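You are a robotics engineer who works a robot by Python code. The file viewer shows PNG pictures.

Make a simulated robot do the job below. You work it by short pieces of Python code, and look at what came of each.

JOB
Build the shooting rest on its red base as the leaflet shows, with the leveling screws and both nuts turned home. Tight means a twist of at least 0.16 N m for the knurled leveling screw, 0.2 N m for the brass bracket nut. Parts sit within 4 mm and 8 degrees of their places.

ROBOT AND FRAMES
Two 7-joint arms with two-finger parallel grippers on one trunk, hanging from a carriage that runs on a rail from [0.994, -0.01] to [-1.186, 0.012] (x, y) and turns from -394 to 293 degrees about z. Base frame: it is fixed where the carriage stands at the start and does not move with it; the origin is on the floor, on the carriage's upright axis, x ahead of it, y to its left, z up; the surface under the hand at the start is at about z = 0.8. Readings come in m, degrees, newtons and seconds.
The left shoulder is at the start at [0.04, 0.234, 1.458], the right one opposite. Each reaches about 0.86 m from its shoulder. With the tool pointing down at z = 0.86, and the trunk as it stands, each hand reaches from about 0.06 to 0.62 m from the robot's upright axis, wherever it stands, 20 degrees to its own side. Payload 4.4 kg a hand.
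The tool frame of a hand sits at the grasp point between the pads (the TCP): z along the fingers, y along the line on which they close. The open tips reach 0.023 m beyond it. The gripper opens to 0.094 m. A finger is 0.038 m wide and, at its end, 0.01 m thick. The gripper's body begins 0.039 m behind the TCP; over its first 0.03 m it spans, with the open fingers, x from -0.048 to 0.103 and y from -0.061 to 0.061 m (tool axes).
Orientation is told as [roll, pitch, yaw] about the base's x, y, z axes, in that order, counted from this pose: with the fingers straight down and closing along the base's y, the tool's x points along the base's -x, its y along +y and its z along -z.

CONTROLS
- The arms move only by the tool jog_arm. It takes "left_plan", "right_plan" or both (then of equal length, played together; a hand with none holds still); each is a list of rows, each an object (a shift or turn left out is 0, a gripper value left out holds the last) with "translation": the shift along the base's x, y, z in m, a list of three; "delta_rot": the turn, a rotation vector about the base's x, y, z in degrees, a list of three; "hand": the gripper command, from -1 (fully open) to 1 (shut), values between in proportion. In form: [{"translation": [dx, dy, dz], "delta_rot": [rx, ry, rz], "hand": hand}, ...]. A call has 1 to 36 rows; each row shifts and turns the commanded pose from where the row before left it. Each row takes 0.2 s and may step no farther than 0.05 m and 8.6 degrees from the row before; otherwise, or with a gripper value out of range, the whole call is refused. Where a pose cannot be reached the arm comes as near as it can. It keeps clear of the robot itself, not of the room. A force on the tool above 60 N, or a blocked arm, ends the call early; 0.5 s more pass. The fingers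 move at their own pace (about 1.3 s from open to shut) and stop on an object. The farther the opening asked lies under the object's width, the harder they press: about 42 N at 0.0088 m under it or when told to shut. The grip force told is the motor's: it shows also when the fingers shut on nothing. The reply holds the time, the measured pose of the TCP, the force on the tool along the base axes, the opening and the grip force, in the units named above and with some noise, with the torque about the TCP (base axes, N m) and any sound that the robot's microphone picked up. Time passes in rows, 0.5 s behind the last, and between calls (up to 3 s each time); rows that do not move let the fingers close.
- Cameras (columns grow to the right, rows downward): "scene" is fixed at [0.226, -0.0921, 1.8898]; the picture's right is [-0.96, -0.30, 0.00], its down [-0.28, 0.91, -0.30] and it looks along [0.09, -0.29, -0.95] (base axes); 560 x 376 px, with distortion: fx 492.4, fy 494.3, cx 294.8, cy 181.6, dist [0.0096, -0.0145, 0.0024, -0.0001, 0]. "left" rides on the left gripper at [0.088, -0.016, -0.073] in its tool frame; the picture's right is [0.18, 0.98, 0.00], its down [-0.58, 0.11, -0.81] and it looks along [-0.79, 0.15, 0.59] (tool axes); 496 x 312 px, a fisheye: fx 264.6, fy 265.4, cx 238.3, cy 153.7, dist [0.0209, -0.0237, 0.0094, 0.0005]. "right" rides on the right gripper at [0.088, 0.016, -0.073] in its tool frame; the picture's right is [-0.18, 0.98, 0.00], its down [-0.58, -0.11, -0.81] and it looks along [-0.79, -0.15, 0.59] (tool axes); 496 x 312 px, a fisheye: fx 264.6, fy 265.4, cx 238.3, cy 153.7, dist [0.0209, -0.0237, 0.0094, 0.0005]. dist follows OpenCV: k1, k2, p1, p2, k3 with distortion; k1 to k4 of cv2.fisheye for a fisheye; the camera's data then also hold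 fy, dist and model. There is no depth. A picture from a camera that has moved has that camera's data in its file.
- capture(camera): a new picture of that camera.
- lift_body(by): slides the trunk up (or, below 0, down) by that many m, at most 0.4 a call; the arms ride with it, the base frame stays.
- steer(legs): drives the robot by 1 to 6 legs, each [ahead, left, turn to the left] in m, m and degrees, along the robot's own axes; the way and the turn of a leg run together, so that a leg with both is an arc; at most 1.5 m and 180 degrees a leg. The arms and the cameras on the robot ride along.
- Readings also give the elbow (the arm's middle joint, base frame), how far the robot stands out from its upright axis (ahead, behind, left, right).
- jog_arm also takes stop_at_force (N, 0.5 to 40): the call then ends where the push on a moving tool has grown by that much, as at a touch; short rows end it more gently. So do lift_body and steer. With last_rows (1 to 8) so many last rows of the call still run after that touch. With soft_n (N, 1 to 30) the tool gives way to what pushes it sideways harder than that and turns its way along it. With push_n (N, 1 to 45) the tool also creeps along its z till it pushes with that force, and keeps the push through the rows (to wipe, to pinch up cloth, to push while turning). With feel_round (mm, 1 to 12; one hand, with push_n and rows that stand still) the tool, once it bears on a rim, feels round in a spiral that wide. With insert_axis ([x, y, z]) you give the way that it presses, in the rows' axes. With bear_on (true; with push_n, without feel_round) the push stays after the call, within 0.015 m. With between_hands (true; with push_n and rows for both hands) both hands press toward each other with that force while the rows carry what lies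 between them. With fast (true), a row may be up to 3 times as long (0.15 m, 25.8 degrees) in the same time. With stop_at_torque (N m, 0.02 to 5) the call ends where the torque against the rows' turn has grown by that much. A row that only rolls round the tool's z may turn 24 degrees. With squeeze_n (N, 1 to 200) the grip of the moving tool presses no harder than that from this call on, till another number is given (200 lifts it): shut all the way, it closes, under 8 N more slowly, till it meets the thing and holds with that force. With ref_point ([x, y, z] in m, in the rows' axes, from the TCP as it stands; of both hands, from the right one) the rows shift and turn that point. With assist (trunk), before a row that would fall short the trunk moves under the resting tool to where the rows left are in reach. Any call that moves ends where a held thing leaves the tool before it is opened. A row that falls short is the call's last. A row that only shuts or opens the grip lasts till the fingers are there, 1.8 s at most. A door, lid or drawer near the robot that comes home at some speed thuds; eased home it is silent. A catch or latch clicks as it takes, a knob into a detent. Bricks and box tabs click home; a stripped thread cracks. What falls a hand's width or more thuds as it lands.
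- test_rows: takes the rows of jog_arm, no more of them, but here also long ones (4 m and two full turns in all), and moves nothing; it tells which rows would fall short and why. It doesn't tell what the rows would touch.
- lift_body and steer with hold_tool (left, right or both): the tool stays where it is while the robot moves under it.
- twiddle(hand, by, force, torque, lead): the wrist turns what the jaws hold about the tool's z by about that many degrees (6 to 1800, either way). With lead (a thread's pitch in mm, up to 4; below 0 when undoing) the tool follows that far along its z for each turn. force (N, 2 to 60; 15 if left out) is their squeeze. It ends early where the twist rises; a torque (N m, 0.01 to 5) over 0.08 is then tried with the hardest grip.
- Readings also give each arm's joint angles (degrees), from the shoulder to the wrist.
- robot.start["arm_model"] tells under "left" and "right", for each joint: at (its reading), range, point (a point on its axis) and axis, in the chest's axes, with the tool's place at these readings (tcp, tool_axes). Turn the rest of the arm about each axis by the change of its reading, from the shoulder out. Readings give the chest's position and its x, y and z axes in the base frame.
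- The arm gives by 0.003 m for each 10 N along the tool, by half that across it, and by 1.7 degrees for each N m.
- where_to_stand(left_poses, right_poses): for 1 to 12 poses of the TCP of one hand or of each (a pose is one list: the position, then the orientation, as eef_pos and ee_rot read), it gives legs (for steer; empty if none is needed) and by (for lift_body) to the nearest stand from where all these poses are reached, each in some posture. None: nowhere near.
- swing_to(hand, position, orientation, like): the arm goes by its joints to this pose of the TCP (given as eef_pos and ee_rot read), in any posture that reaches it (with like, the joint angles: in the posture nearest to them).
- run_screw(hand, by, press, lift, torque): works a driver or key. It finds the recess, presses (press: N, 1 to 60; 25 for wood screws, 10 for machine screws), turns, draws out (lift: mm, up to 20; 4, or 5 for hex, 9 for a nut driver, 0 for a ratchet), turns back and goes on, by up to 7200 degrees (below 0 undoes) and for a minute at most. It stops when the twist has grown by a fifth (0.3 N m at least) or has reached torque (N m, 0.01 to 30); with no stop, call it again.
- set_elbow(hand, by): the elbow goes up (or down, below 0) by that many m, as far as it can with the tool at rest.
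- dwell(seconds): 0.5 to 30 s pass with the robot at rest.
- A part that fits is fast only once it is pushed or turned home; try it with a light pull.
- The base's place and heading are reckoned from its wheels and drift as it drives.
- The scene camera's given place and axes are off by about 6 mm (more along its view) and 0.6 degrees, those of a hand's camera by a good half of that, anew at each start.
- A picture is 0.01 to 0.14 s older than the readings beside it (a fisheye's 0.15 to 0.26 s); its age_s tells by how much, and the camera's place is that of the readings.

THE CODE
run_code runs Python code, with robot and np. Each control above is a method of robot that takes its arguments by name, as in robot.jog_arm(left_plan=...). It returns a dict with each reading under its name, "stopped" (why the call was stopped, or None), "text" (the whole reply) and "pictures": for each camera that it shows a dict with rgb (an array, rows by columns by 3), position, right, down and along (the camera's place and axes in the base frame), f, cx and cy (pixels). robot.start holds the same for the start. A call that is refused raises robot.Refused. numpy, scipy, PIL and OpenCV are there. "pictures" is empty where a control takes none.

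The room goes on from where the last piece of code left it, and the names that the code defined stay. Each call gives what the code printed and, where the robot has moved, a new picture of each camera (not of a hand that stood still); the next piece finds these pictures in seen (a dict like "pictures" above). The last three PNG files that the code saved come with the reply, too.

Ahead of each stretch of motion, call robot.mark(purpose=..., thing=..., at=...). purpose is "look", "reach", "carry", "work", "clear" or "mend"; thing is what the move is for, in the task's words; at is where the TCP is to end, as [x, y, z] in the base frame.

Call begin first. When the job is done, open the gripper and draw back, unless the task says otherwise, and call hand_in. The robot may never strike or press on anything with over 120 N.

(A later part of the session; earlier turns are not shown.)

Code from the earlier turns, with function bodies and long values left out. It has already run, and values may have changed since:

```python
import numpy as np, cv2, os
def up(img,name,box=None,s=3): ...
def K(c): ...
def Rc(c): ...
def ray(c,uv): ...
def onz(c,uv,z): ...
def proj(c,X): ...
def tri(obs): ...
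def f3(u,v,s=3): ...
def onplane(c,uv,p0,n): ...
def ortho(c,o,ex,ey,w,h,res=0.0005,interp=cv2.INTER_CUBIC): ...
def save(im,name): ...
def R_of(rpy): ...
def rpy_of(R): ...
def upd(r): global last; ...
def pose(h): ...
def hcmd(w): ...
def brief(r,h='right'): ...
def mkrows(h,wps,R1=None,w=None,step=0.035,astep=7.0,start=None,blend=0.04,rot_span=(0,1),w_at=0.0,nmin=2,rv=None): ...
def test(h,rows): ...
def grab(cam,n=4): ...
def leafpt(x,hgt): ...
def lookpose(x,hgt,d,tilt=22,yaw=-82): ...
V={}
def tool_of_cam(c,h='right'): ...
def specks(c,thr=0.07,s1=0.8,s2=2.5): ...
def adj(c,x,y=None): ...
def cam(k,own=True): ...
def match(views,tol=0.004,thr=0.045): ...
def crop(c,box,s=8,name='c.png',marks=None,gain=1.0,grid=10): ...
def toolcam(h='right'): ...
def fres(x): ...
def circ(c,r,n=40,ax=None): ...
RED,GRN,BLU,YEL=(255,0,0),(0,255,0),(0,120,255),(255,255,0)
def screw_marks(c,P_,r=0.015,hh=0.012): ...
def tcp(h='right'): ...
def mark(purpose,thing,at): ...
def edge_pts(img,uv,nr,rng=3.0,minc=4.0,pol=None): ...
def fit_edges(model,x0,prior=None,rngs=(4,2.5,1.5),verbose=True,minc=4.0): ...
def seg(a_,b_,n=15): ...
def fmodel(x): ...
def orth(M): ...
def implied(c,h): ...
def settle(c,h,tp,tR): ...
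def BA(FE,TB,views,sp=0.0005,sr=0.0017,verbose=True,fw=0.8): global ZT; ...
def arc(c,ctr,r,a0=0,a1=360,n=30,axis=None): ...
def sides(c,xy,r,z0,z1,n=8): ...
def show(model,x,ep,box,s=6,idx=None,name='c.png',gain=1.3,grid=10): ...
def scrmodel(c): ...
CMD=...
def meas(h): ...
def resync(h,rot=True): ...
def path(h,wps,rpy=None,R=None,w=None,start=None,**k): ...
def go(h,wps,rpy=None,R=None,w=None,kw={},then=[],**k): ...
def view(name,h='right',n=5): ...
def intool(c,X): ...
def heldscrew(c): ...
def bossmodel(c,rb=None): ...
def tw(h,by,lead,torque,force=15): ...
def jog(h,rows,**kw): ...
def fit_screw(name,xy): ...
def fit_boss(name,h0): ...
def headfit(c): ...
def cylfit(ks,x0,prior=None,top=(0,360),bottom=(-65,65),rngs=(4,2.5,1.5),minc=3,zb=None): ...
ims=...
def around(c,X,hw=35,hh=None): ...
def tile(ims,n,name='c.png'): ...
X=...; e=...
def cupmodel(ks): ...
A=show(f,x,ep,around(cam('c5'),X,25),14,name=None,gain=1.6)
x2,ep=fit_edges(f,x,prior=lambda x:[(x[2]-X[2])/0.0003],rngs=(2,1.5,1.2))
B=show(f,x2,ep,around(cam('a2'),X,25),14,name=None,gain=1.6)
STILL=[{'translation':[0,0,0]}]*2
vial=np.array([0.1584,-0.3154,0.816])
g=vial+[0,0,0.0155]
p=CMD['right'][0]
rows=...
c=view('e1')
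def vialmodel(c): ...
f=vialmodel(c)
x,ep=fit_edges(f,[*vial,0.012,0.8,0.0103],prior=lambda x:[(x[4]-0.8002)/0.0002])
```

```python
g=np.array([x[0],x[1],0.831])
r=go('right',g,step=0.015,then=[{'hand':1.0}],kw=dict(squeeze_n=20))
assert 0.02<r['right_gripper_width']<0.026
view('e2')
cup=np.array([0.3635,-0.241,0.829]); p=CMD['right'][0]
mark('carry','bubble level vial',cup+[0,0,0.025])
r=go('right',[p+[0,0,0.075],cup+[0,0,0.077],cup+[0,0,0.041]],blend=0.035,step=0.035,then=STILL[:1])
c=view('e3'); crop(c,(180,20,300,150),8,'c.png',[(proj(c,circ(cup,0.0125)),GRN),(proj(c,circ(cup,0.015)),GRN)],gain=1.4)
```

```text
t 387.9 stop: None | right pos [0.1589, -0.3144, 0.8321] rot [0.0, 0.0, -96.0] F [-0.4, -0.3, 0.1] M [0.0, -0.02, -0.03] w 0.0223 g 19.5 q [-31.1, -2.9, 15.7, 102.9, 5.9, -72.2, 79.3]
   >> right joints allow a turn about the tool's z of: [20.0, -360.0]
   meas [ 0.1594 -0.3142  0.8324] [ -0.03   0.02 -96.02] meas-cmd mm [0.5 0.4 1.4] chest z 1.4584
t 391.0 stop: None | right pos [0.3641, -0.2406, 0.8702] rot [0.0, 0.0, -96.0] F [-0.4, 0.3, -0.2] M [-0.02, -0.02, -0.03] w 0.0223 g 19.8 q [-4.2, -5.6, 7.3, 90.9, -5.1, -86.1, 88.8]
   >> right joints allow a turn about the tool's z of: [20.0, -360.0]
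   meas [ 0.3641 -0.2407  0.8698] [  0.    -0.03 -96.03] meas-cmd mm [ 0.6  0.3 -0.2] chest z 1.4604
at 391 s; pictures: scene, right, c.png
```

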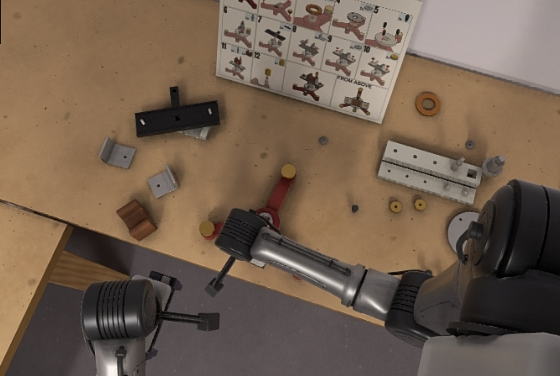

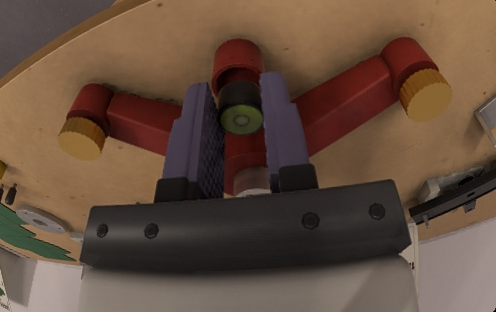

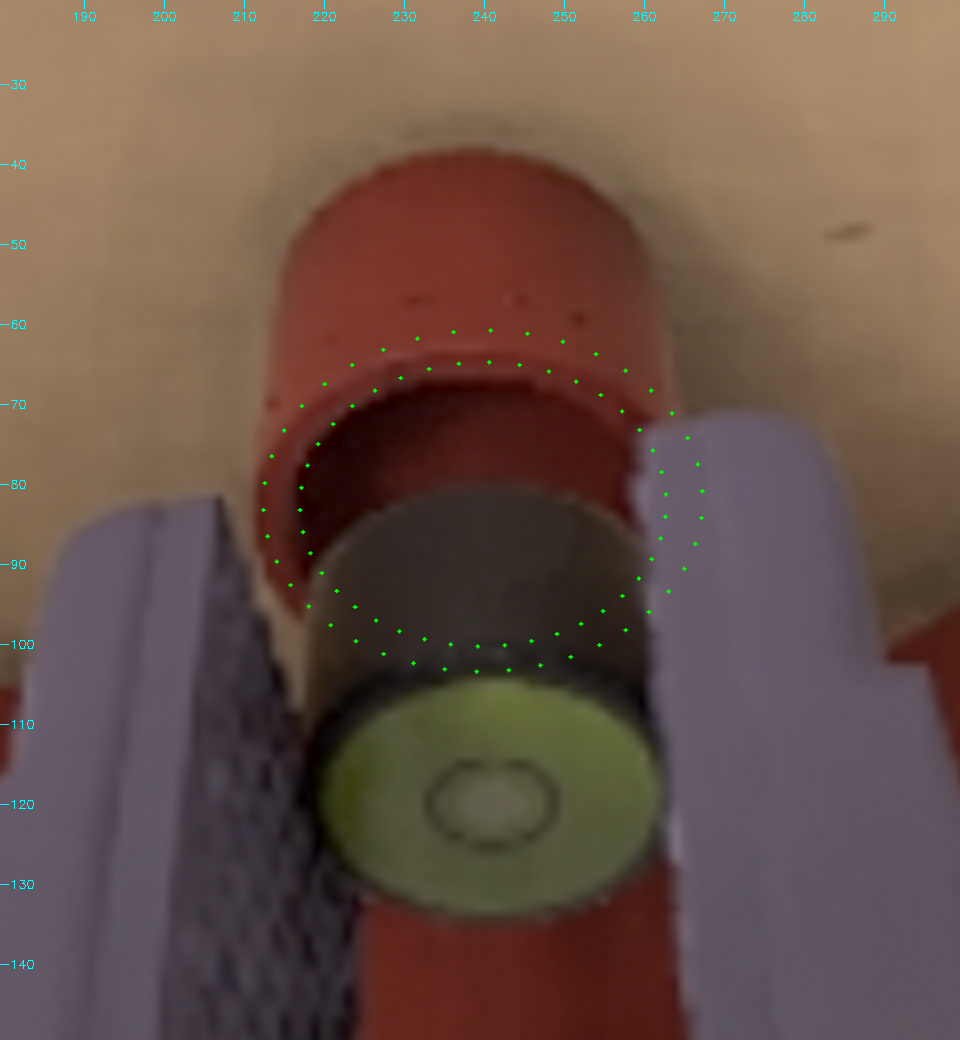

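```python
def f(x):
    X,Y,zt,ri,ro,z0=x; img=c['rgb']
    return [(img,c,*arc(c,[X,Y,zt],ri,-55,100,16)),(img,c,*arc(c,[X,Y,zt],ro,-20,110,12)),(img,c,*arc(c,[X,Y,z0],ro,-65,65,14)),(img,c,*sides(c,[X,Y],ro,z0+0.002,zt-0.009,5))]
x,ep=fit_edges(f,[cup[0]-0.0004,cup[1]-0.0015,0.829,0.0125,0.015,0.8],prior=lambda x:[(x[5]-0.8003)/0.0005],rngs=(2,1.5,1.2),minc=1.5); print(intool(c,x[:3])); A=show(f,x,ep,(200,25,280,140),8,name=None); cupx=x
def f(x):
    X,Y,zt=x; img=c['rgb']
    return [(img,c,*arc(c,[X,Y,zt],0.0100,-90,90,16)),(img,c,*arc(c,[X,Y,zt-0.0157],0.0118,-60,60,14))]
xv,ep=fit_edges(f,c['tp']-[0,0,0.015],minc=1.5,prior=lambda x:[(c['tp'][2]-x[2]-0.0152)/0.0005]); print(intool(c,xv)); B=show(f,xv,ep,(200,25,280,140),8,name=None); tile([A,B],2)
```

```text
fit [ 0.362  -0.2436  0.8274  0.0131  0.0154  0.8003] sd [0.11 0.35 0.45 0.1  0.1  0.5 ] n [16, 12, 14, 10] med px 0.11384465938435837
[-0.0028 -0.0012  0.0426]
fit [ 0.3642 -0.24    0.8578] sd [0.19 0.55 0.68] n [16, 14] med px 0.15780924164672805
[0.0011 0.0006 0.0122]
at 391 s; pictures: c.png
```

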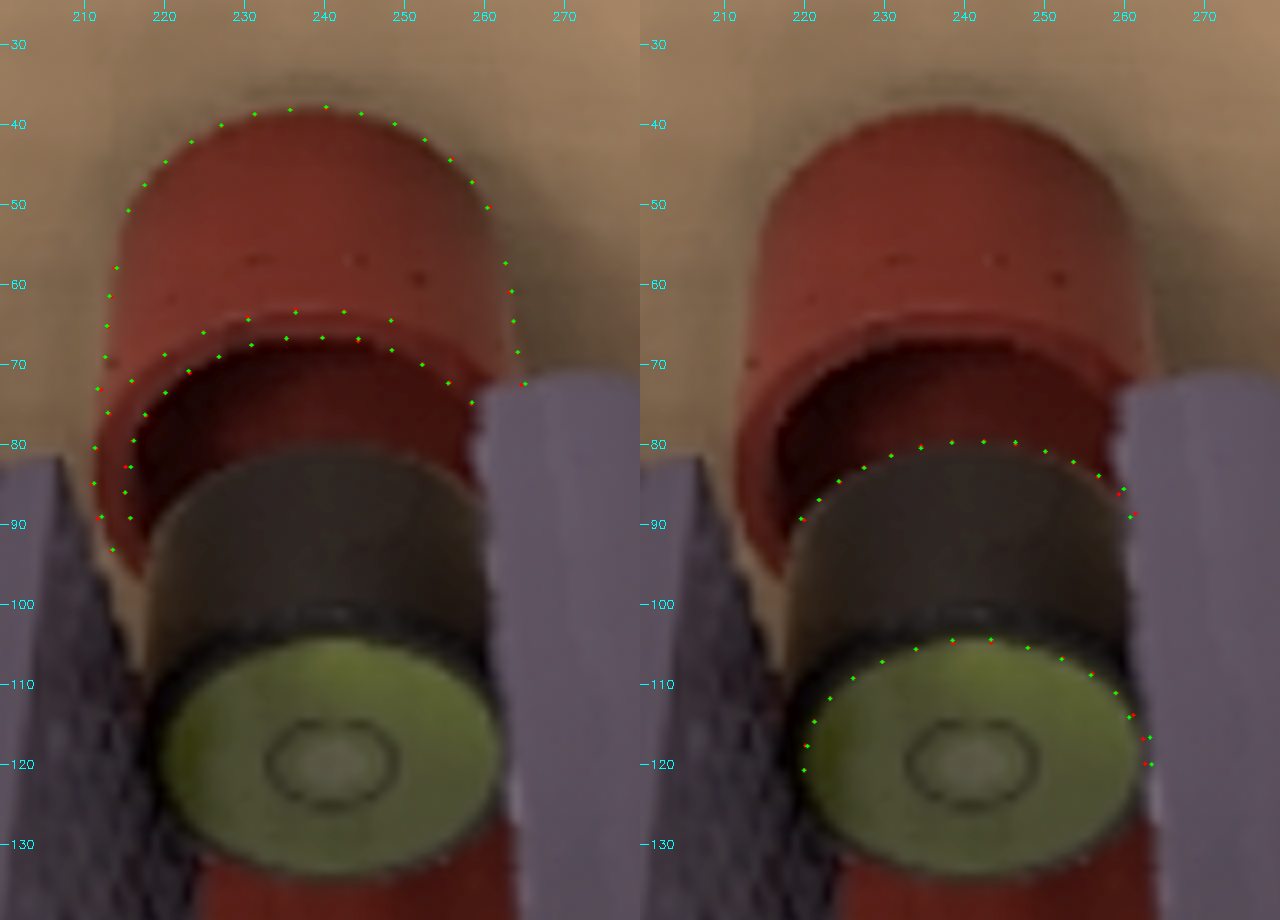

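```python
def f(x): return [(c['rgb'],c,*arc(c,[x[0],x[1],c['tp'][2]-0.0314],0.0118,-60,60,14))]
xv,ep=fit_edges(f,c['tp'][:2],minc=1.5); vt_=intool(c,[*xv,c['tp'][2]-0.0314]); print('vial bottom in tool',vt_)
d=c['tR']@np.array([-0.001-vt_[0],-0.0009-vt_[1],0]); print(d)
rows=[{'translation':[float(d[0]),float(d[1]),-0.003]}]+[{'translation':[0,0,-0.003]}]*6
r=jog('right',rows,stop_at_force=4)
c=view('e4'); crop(c,(180,20,300,150),8,'c.png',gain=1.4)
```

```text
fit [ 0.3631 -0.2427] sd [0.15 0.09] n [14] med px 0.17860884471261346
vial bottom in tool [-0.0017 -0.0002  0.0314]
[-0.0006  0.0007 -0.    ]
t 392.8 stop: stopped in row 7 (right hand): the force on the tool changed by as much as was asked; the commanded pose now lies on the row's line, as far along as the tool got | right pos [0.3634, -0.2389, 0.8559] rot [0.0, 0.0, -96.0] F [0.2, 0.6, -0.1] M [0.02, 0.0, -0.03] w 0.0223 g 19.9 q [-3.8, -5.6, 7.5, 88.1, -5.1, -83.6, 88.8]
   >> right joints allow a turn about the tool's z of: [20.0, -360.0]
   meas [ 0.3639 -0.2401  0.8562] [  0.07  -0.   -96.07] meas-cmd mm [1.  0.2 0. ] chest z 1.4603
at 393 s; pictures: scene, right, c.png
```

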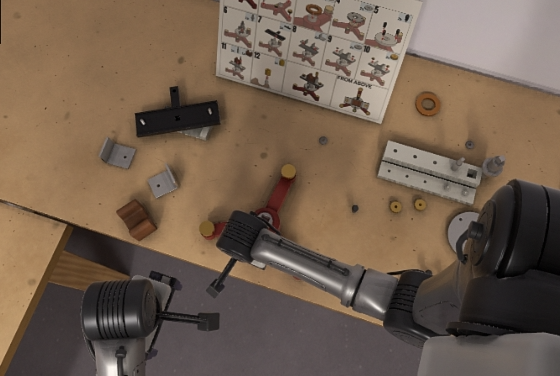

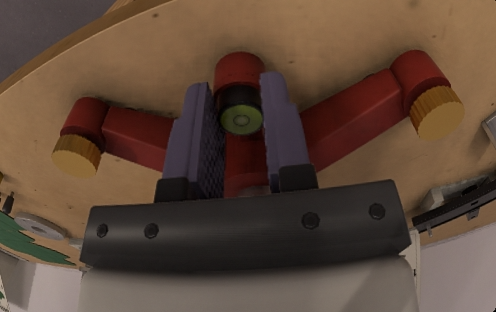

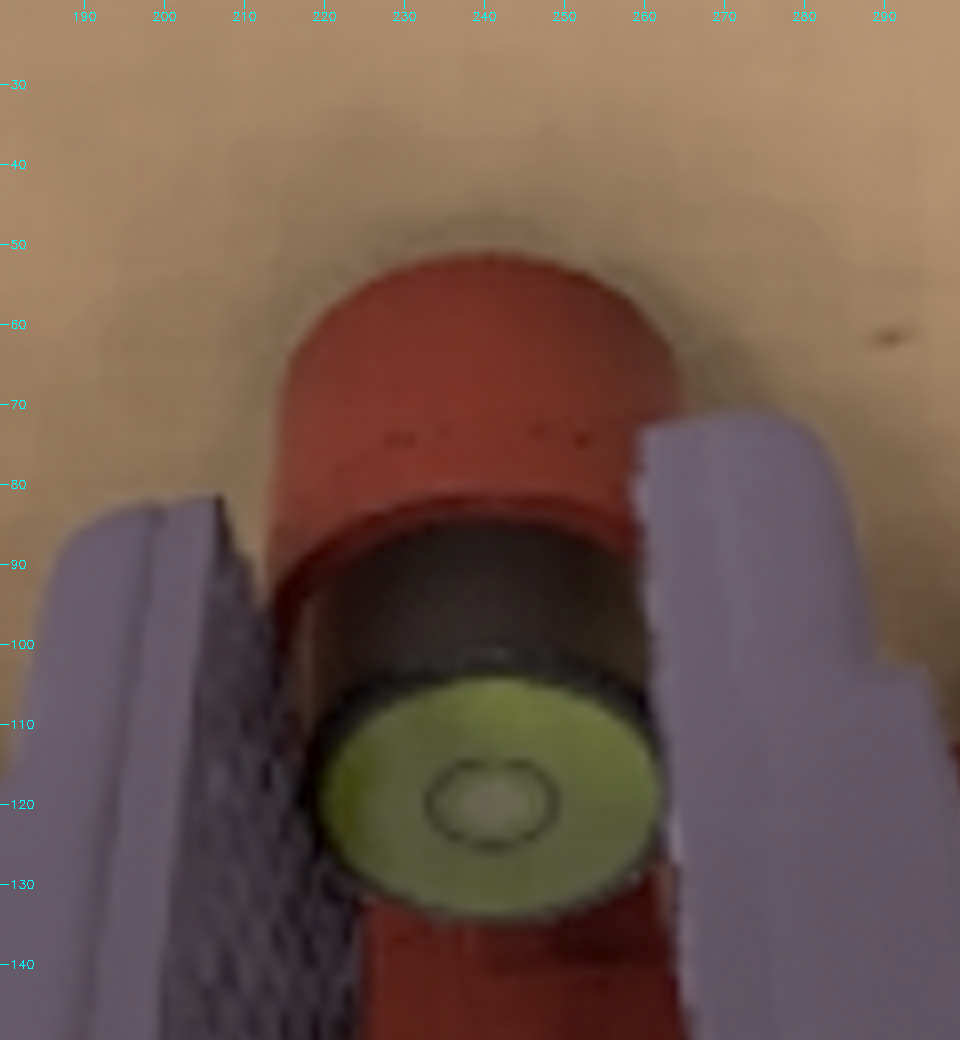

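```python
mark('work','bubble level vial',CMD['right'][0])
r=jog('right',[{'translation':[0,0,-0.0015]}]*3+STILL)
c=view('e5'); crop(c,(180,20,300,150),8,'c.png',gain=1.4)
```

```text
t 393.9 stop: None | right pos [0.3635, -0.2391, 0.8558] rot [0.0, 0.1, -96.0] F [-2.5, 1.6, 10.9] M [0.03, 0.05, -0.02] w 0.0223 g 19.4 q [-3.8, -5.5, 7.5, 88.1, -4.9, -83.6, 88.7]
   >> right joints allow a turn about the tool's z of: [20.0, -360.0]
   meas [ 0.3645 -0.2404  0.8562] [  0.03   0.14 -96.05] meas-cmd mm [ 1.6 -0.1  4.5] chest z 1.4604
at 394 s; pictures: scene, c.png
```

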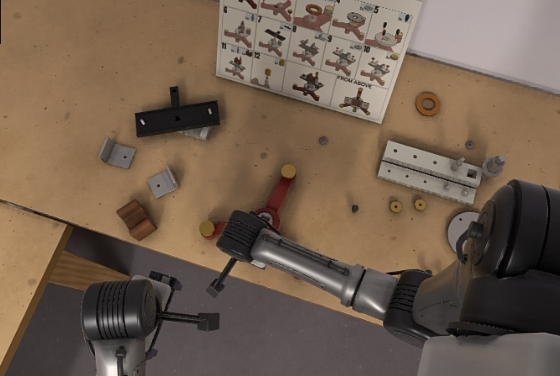

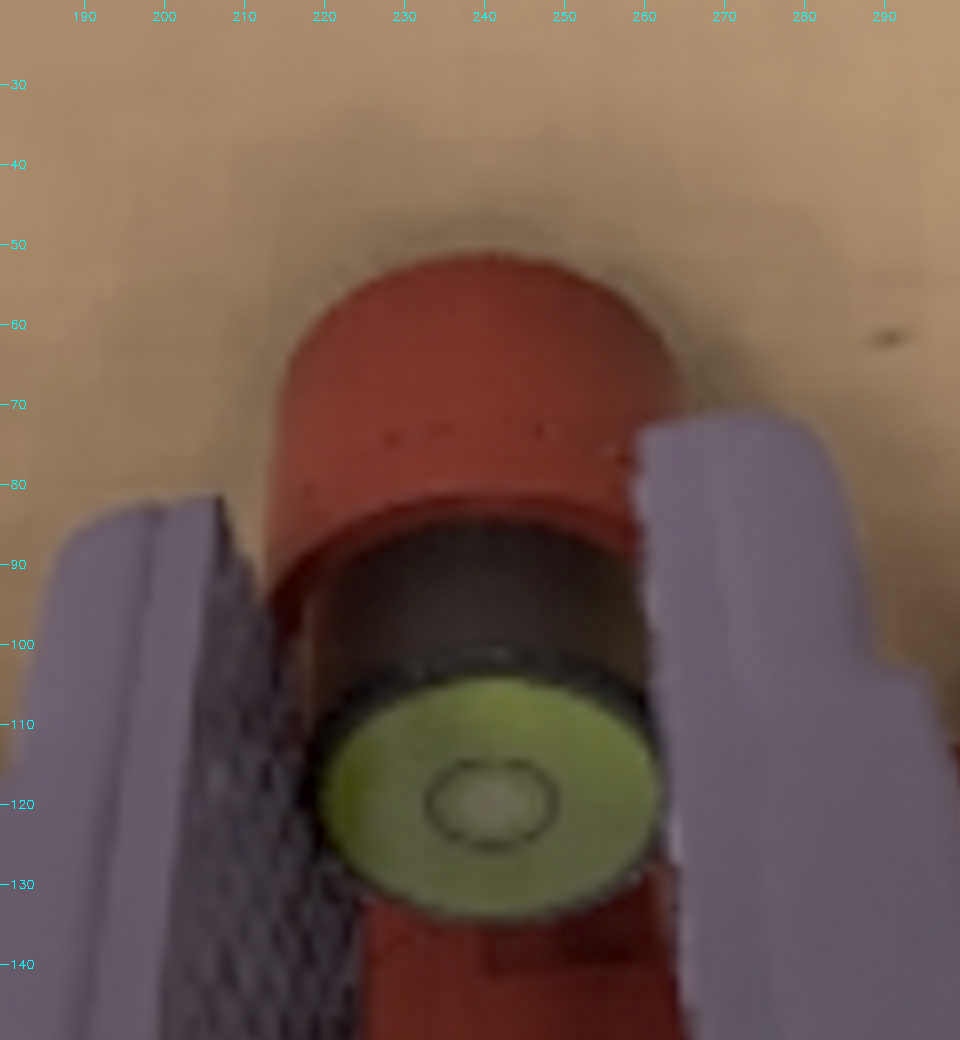

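```python
for k in ('L1','L2'):
    c=V[k]; tp,tR=implied(c,'right'); settle(c,'right',tp,tR)
ring0=onz(cam('S1'),np.array(f3(1284,312)),0.808); print(ring0)
hub=np.array([0.3554,-0.3123,0.8627])
ims=[crop(cam(k),around(cam(k),ring0,30),9,None,[(proj(cam(k),circ(ring0,0.029,24)),GRN)],gain=1.3) for k in ('S1','L2','d1')]
ims+=[crop(cam(k),around(cam(k),hub-[0,0,0.02],45),6,None,[(proj(cam(k),circ(hub,0.017,24)),GRN),(proj(cam(k),circ(hub-[0,0,0.02],0.032,24)),BLU)],gain=1.4) for k in ('R0','a2','b6')]
tile(ims,3)
```

```text
[ 0.0772 -0.7149  0.808 ]
at 394 s; pictures: c.png
```

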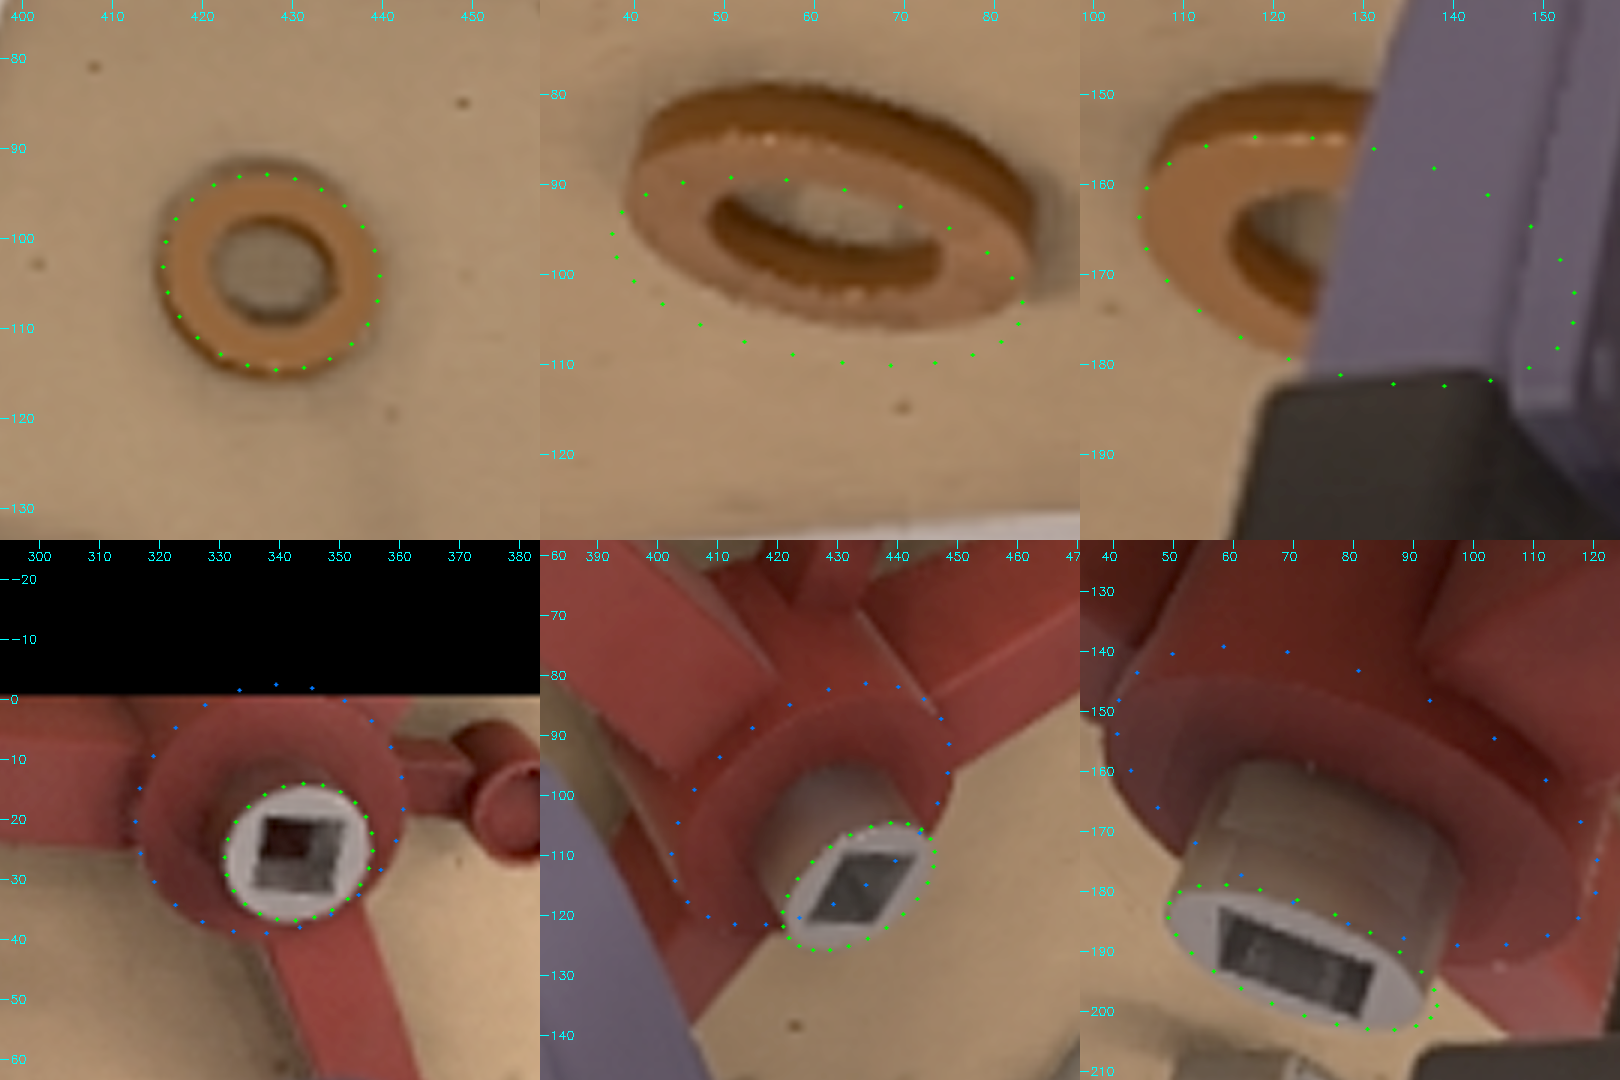

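```python
p=CMD['right'][0]
mark('clear','bubble level vial',p+[0,0,0.004])
r=jog('right',[{'translation':[0,0,0.004]},{'hand':hcmd(0.042)}])
g=np.array([0.0772,-0.7149,0.8255]); p=CMD['right'][0]
mark('reach','orange ring',g)
rows=path('right',[p+[0,0,0.085],g+[0.015,0.03,0.115],g+[0,0,0.04]],rpy=[0,0,-96],w=0.08,w_at=0.15,blend=0.05,step=0.042)+STILL[:1]
t=test('right',rows)
if 'every row' in t['text']:
    r=jog('right',rows); c=view('f1')
    def ringmodel(c,far=True):
        def f(x):
            X,Y,zt,ro,ri,z0=x; img=c['rgb']
            return [(img,c,*arc(c,[X,Y,zt],ri,0,360,30)),(img,c,*arc(c,[X,Y,zt],ro,-60,60,14)),(img,c,*arc(c,[X,Y,z0],ro,-60,60,14)),(img,c,*arc(c,[X,Y,zt],ro,140,220,12))]
        return f
    f=ringmodel(c); x,ep=fit_edges(f,[*g[:2],0.808,0.029,0.017,0.8],prior=lambda x:[(x[5]-0.8002)/0.0002],rngs=(5,3,1.5)); print(intool(c,x[:3])); show(f,x,ep,around(c,x[:3],70),7)
```

```text
t 395.2 stop: None | right pos [0.3618, -0.241, 0.8555] rot [0.0, 0.1, -96.0] F [0.0, 0.6, -0.4] M [0.0, -0.04, -0.02] w 0.0423 g 0.1 q [-3.9, -5.5, 7.6, 88.1, -4.9, -83.5, 88.6]
   >> right joints allow a turn about the tool's z of: [20.0, -360.0]
   meas [ 0.363  -0.2414  0.8555] [  0.03   0.08 -96.06] meas-cmd mm [ 0.  -1.1 -0.1] chest z 1.4604
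20 rows: every row is in reach
t 399.4 stop: None | right pos [0.0768, -0.717, 0.8644] rot [-0.1, 0.0, -96.0] F [0.4, 0.0, -1.1] M [-0.05, -0.01, -0.02] w 0.0803 g 0.1 q [-20.4, 30.7, 48.9, 55.9, 37.9, -70.0, 34.9]
   >> right joints allow a turn about the tool's z of: [190.0, -220.0]
   meas [ 0.0774 -0.7172  0.8646] [ -0.07   0.07 -96.07] meas-cmd mm [ 0.2 -2.3 -0.9] chest z 1.4597
fit [ 0.0757 -0.7158  0.8002  0.0302  0.0176  0.8002] sd [0.08 0.19 0.31 0.1  0.07 0.2 ] n [30, 14, 14, 12] med px 0.12280765228811374
[-0.0011 -0.0013  0.0653]
at 399 s; pictures: scene, right, c.png
```

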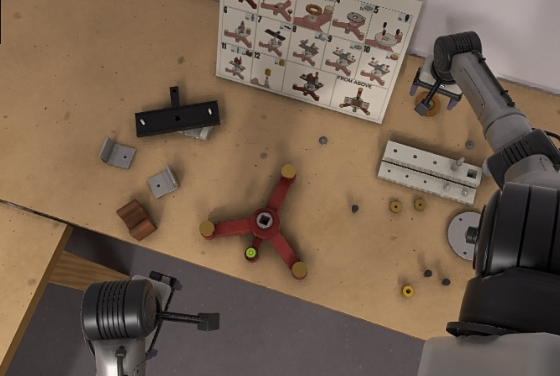

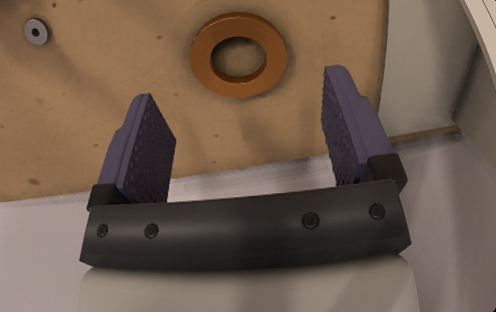

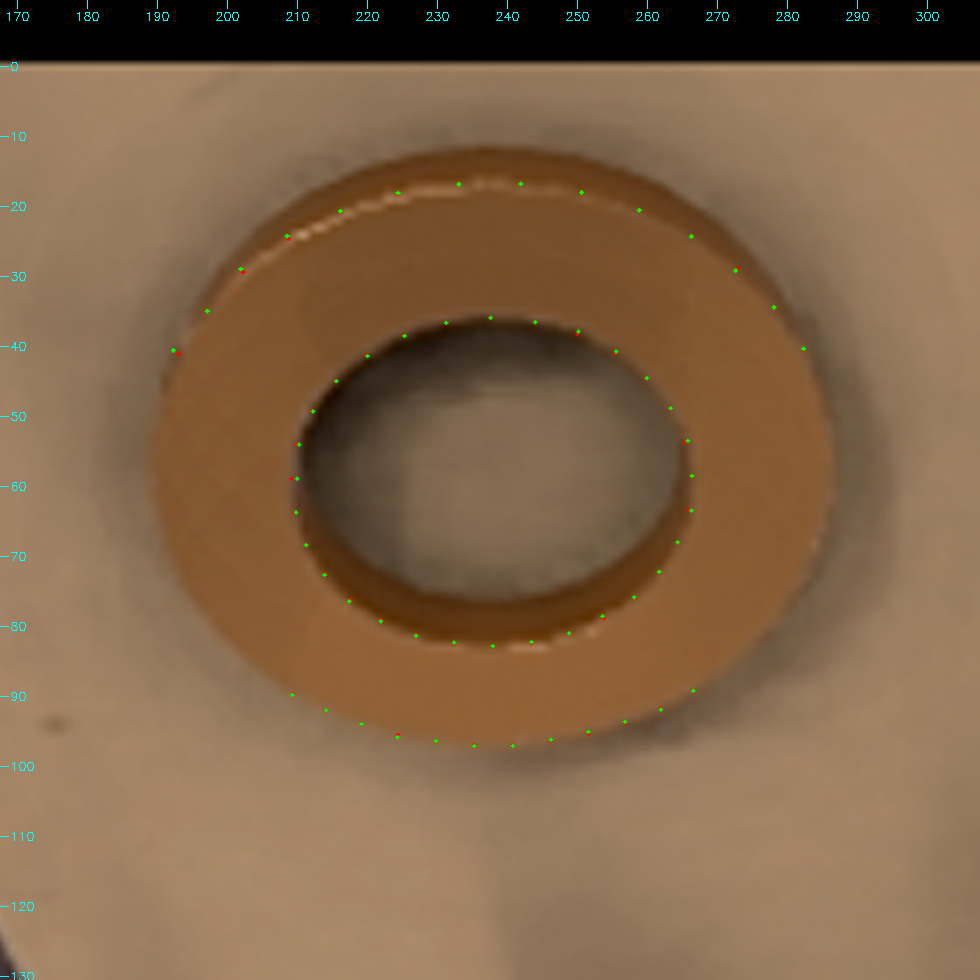

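```python
def f(x):
    X,Y,zt,ro,ri,z0=x; img=c['rgb']
    return [(img,c,*arc(c,[X,Y,zt],ri,0,360,30)),(img,c,*arc(c,[X,Y,z0],ri,140,220,12)),(img,c,*arc(c,[X,Y,z0],ro,-50,50,14)),(img,c,*arc(c,[X,Y,zt],ro,100,260,16))]
x,ep=fit_edges(f,[0.0765,-0.7115,0.807,0.0287,0.0167,0.8005],prior=lambda x:[(x[5]-0.8008)/0.0002],rngs=(2.5,1.5,1.5)); print(intool(c,x[:3])); show(f,x,ep,around(c,x[:3],60),7); ringx=x
```

```text
fit [ 0.0772 -0.7108  0.808   0.0284  0.0166  0.8008] sd [0.06 0.15 0.26 0.09 0.05 0.2 ] n [30, 12, 14, 16] med px 0.10391785305276403
[ 0.004  -0.0004  0.0575]
at 399 s; pictures: c.png
```

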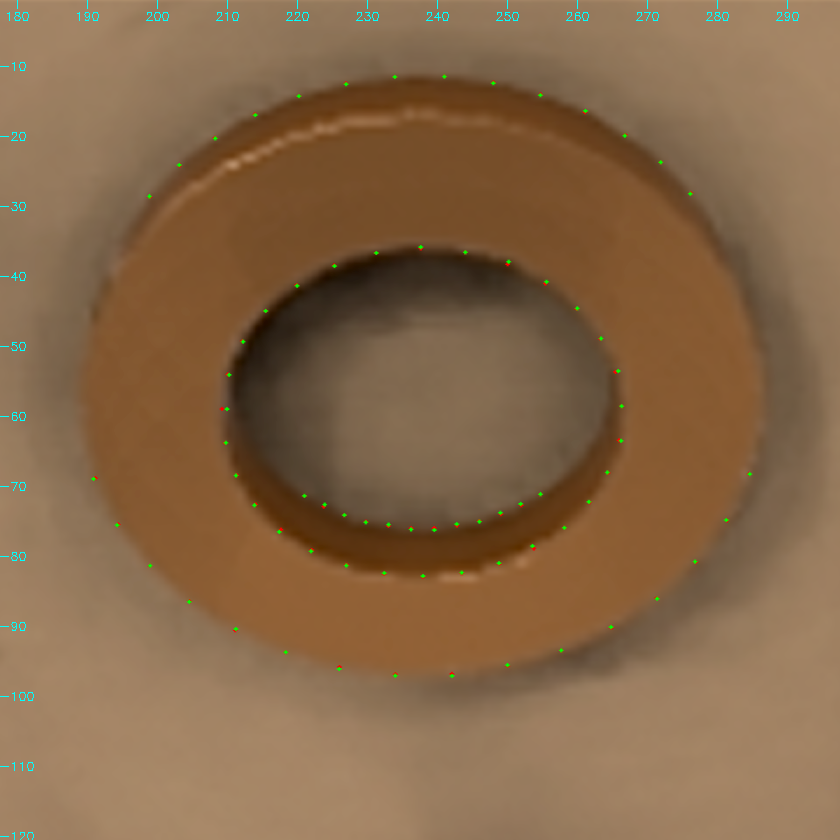

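```python
g=np.array([x[0],x[1]-0.0005,0.8250])
r=go('right',g,step=0.015,then=STILL+[{'hand':1.0}],kw=dict(squeeze_n=25))
c=view('f2'); crop(c,(160,30,320,190),6,'c.png',gain=1.3)
```

```text
t 402.5 stop: None | right pos [0.0768, -0.7112, 0.8246] rot [-0.1, 0.0, -96.0] F [0.4, -0.6, 0.1] M [-0.01, -0.03, 0.0] w 0.0565 g 23.9 q [-15.2, 31.7, 46.7, 43.9, 37.2, -62.6, 30.6]
   >> right joints allow a turn about the tool's z of: [180.0, -210.0]
   meas [ 0.0773 -0.7119  0.8248] [ -0.08  -0.01 -96.01] meas-cmd mm [ 0.1 -0.6 -0.2] chest z 1.4597
at 403 s; pictures: scene, right, c.png
```

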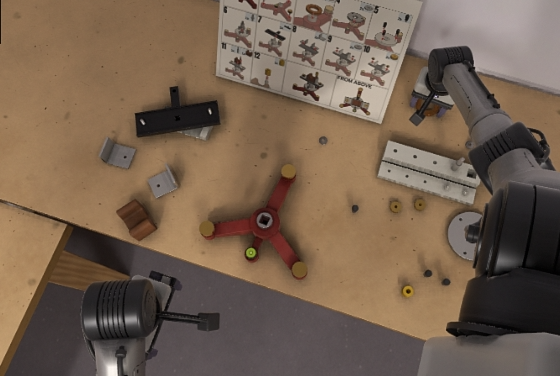

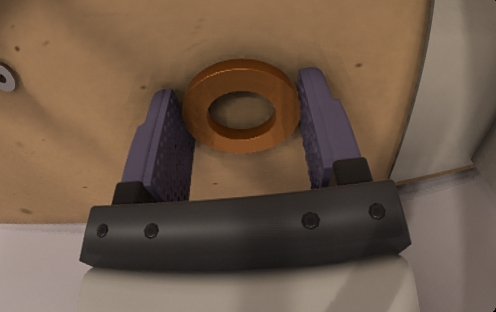

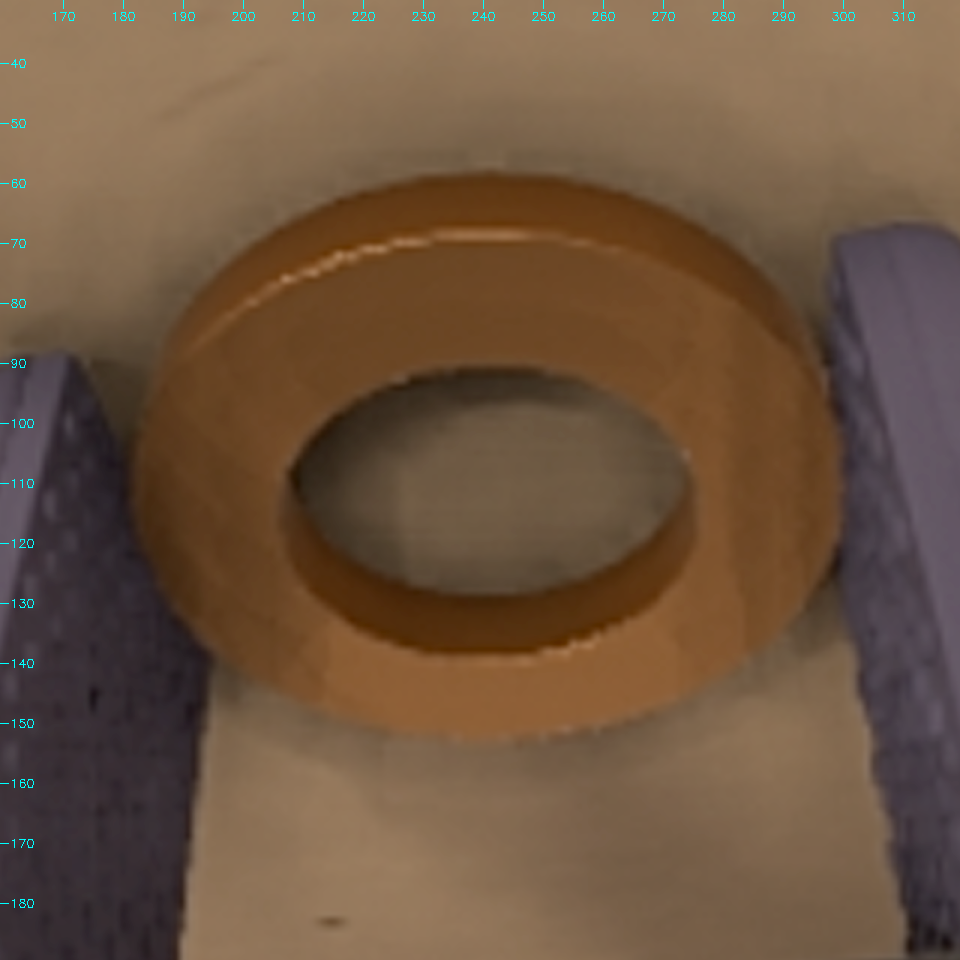

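```python
p=CMD['right'][0]
mark('carry','orange ring',hub+[0,0,0.007])
rows=path('right',[p+[0,0,0.07],[0.095,-0.56,0.93],hub+[0,0,0.062]],blend=0.05,step=0.042)+STILL[:1]
r=jog('right',rows); c=view('f3')
crop(c,(160,0,320,170),6,'c.png',[(proj(c,circ(hub,0.0167)),GRN),(proj(c,circ(hub-[0,0,0.0175],0.032)),BLU)],gain=1.3)
```

```text
t 406.2 stop: None | right pos [0.3525, -0.3135, 0.9254] rot [-0.2, 0.1, -96.1] F [-1.2, -0.6, -1.0] M [-0.01, -0.03, 0.02] w 0.0565 g 23.0 q [-4.8, -2.2, 14.9, 101.2, -0.9, -96.1, 81.0]
   >> right joints allow a turn about the tool's z of: [40.0, -320.0]
   meas [ 0.3534 -0.314   0.9246] [ -0.14   0.03 -96.12] meas-cmd mm [-2.  -1.7 -0.1] chest z 1.4602
at 406 s; pictures: scene, right, c.png
```

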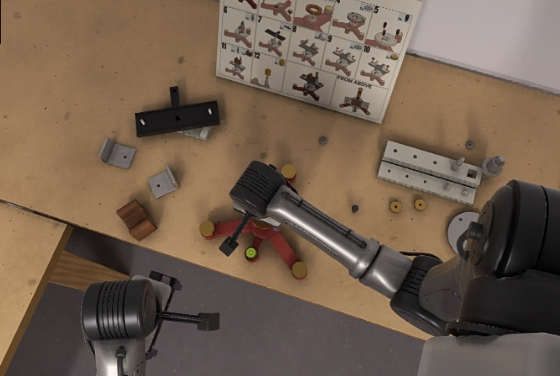

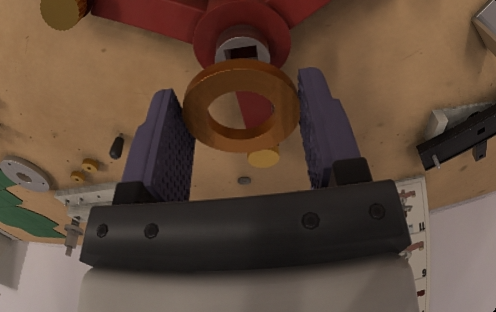

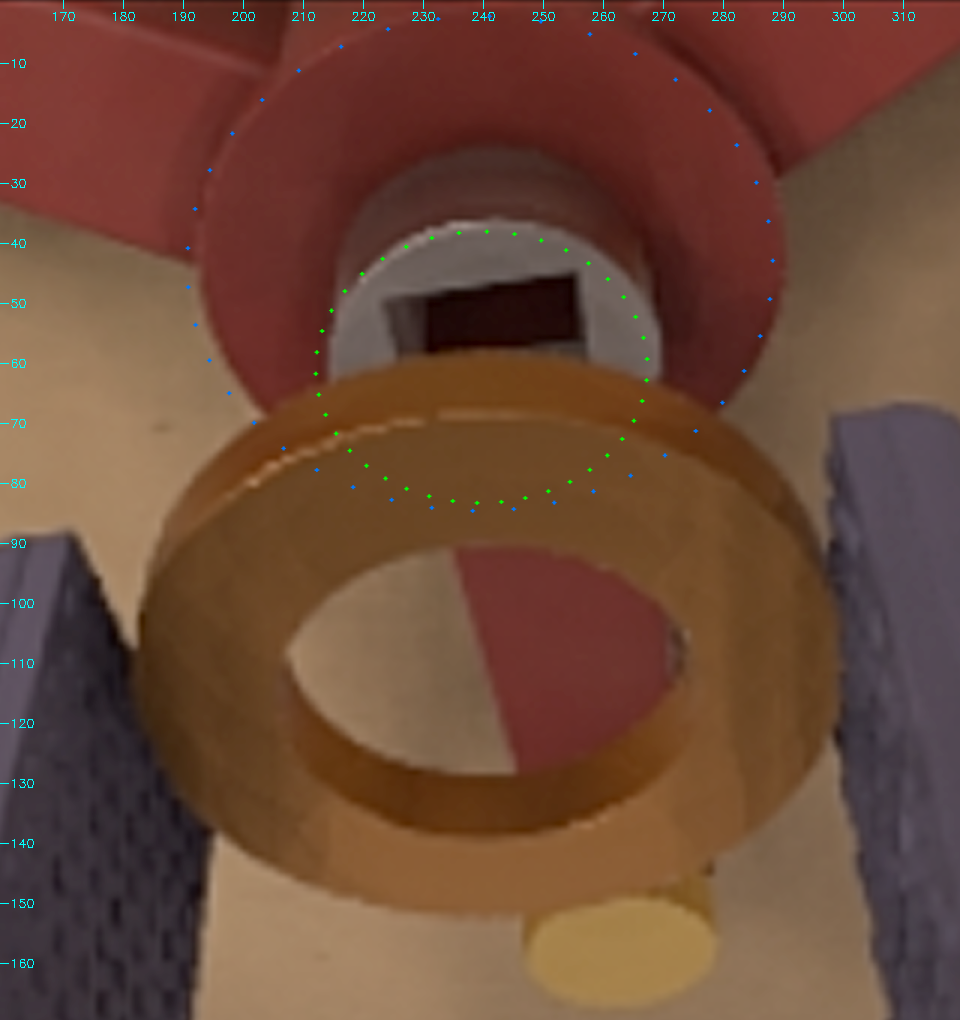

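```python
def f(x):
    X,Y,zt,r,zc,rc=x; img=c['rgb']
    return [(img,c,*arc(c,[X,Y,zt],r,-88,88,24)),(img,c,*arc(c,[X,Y,zc],r,-40,40,8)),(img,c,*arc(c,[X,Y,zc],rc,50,120,10)),(img,c,*arc(c,[X,Y,zc],rc,-120,-50,10))]
xh,ep=fit_edges(f,[hub[0]+0.0015,hub[1]+0.0012,0.8627,0.0167,0.8455,0.032],prior=lambda x:[(x[2]-0.8627)/0.0003],rngs=(3,1.5,1.2),minc=1.5); print('hub',intool(c,xh[:3])); A=show(f,xh,ep,(175,0,305,160),5,name=None)
def heldring(c):
    def f(x):
        X,Y,zt,ri,th=x; img=c['rgb']; ro=0.029
        return [(img,c,*arc(c,[X,Y,zt],ri,0,360,30)),(img,c,*arc(c,[X,Y,zt-th],ri,140,220,12)),(img,c,*arc(c,[X,Y,zt-th],ro,-50,50,14)),(img,c,*arc(c,[X,Y,zt],ro,140,220,16))]
    return f
f=heldring(c); xr,ep=fit_edges(f,[*c['tp'][:2],c['tp'][2]-0.0175,0.017,0.0073],rngs=(3,1.5,1.2),minc=1.5); print('ring',intool(c,xr[:3])); B=show(f,xr,ep,(175,0,305,160),5,name=None); tile([A,B],2)
sq=onz(c,np.array([(223.4,49.4),(255.6,44.5)]),0.8627); print(sq,np.linalg.norm(sq[1]-sq[0]),np.degrees(np.arctan2(*(sq[1]-sq[0])[[1,0]])))
```

```text
fit [ 0.357  -0.3113  0.8627  0.0165  0.8457  0.032 ] sd [0.08 0.25 0.3  0.12 0.49 0.13] n [24, 8, 10, 10] med px 0.17458224092536645
hub [0.0011 0.0017 0.062 ]
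fit [ 0.3553 -0.3135  0.9081  0.017   0.0075] sd [0.07 0.22 0.19 0.07 0.13] n [29, 12, 14, 16] med px 0.13935281780803724
ring [-0.0012  0.0001  0.0166]
[[ 0.3488 -0.3008  0.8627]
 [ 0.3676 -0.3029  0.8627]] 0.018904017630940097 -6.327739507397878
at 406 s; pictures: c.png
```

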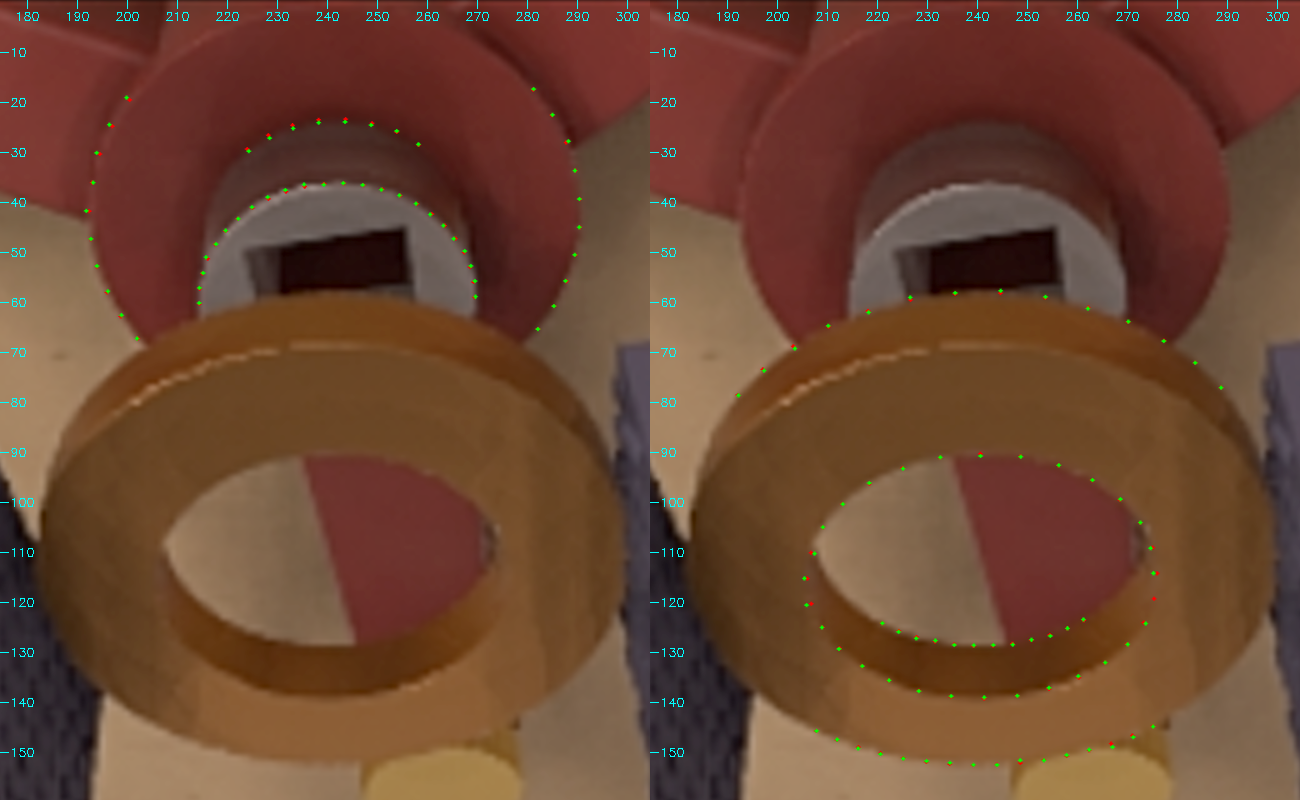

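```python
d=xh[:2]-xr[:2]; p=CMD['right'][0]
r=go('right',[p[0]+d[0],p[1]+d[1],0.892],step=0.02)
r=jog('right',[{'translation':[0,0,-0.004]}]*7,stop_at_force=4)
c=view('f4'); crop(c,(160,20,320,180),6,'c.png',gain=1.3)
```

```text
t 407.0 stop: None | right pos [0.3562, -0.3118, 0.8919] rot [-0.1, 0.1, -96.1] F [0.6, 0.1, -0.4] M [0.04, 0.0, -0.02] w 0.0565 g 23.4 q [-4.4, -2.3, 15.0, 95.0, -1.1, -90.3, 81.0]
   >> right joints allow a turn about the tool's z of: [40.0, -320.0]
   meas [ 0.356  -0.3127  0.8911] [ -0.08   0.05 -96.08] meas-cmd mm [-1.2 -2.6 -0.9] chest z 1.4603
t 408.9 stop: stopped in row 7 (right hand): the force on the tool changed by as much as was asked; the commanded pose now lies on the row's line, as far along as the tool got | right pos [0.3565, -0.3101, 0.8711] rot [-0.3, 0.1, -96.1] F [-1.8, -1.3, -0.7] M [-0.03, 0.04, 0.01] w 0.0565 g 23.3 q [-3.7, -2.4, 15.1, 90.8, -1.4, -86.8, 81.0]
   >> right joints allow a turn about the tool's z of: [40.0, -320.0]
   meas [ 0.357  -0.3111  0.8708] [ -0.23   0.02 -96.07] meas-cmd mm [-0.1 -1.   0. ] chest z 1.4602
at 409 s; pictures: scene, right, c.png
```

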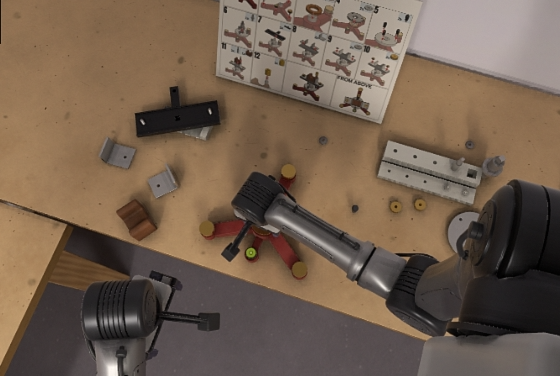

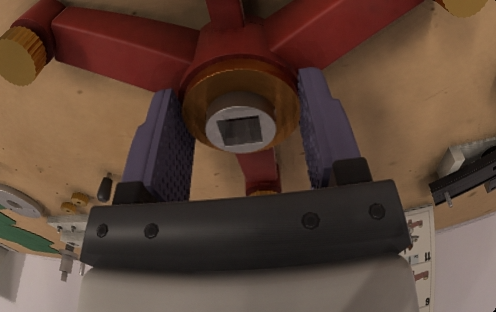

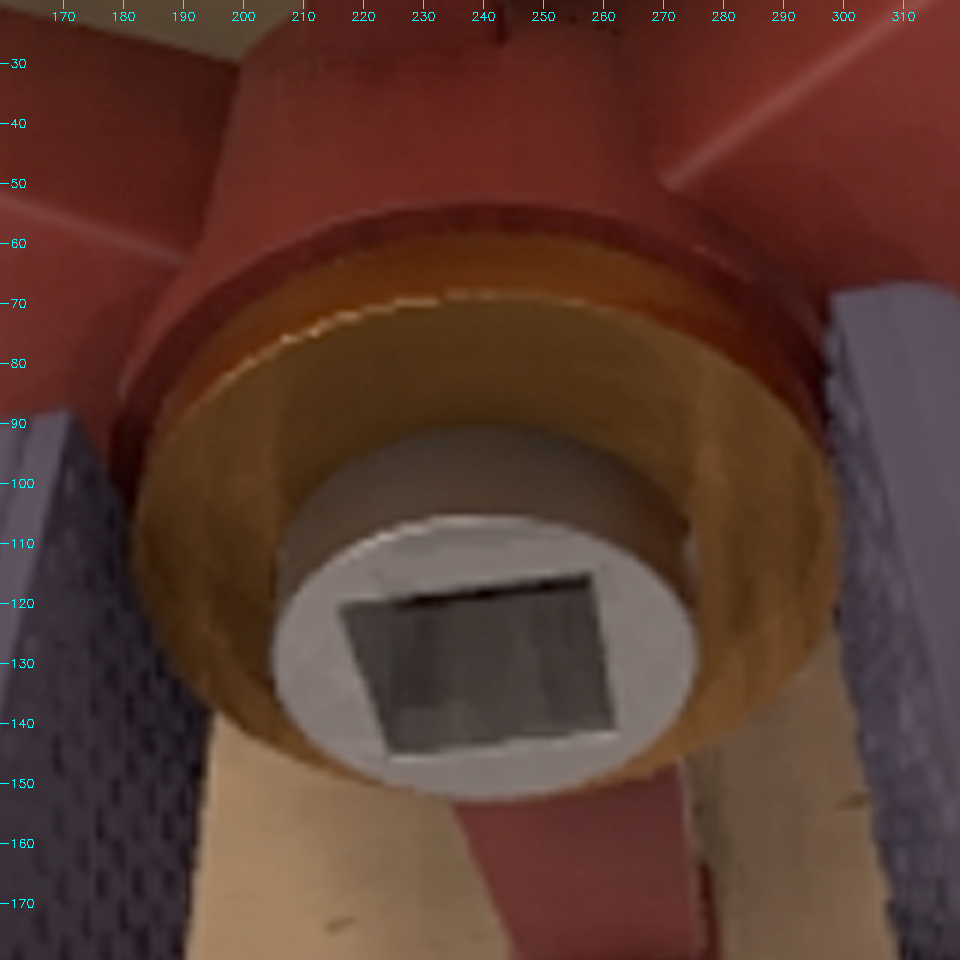

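```python
view('S5','scene')
d0=np.array([-0.085,-0.43,0.812])
ks=['S5','e1','a1','f3','f4','e3']
ims=[crop(cam(k),around(cam(k),d0,45),6,None,[(proj(cam(k),circ(d0,0.05,24)),GRN)],gain=1.3) for k in ks]
tile(ims,3)
```

```text
at 409 s; pictures: c.png
```

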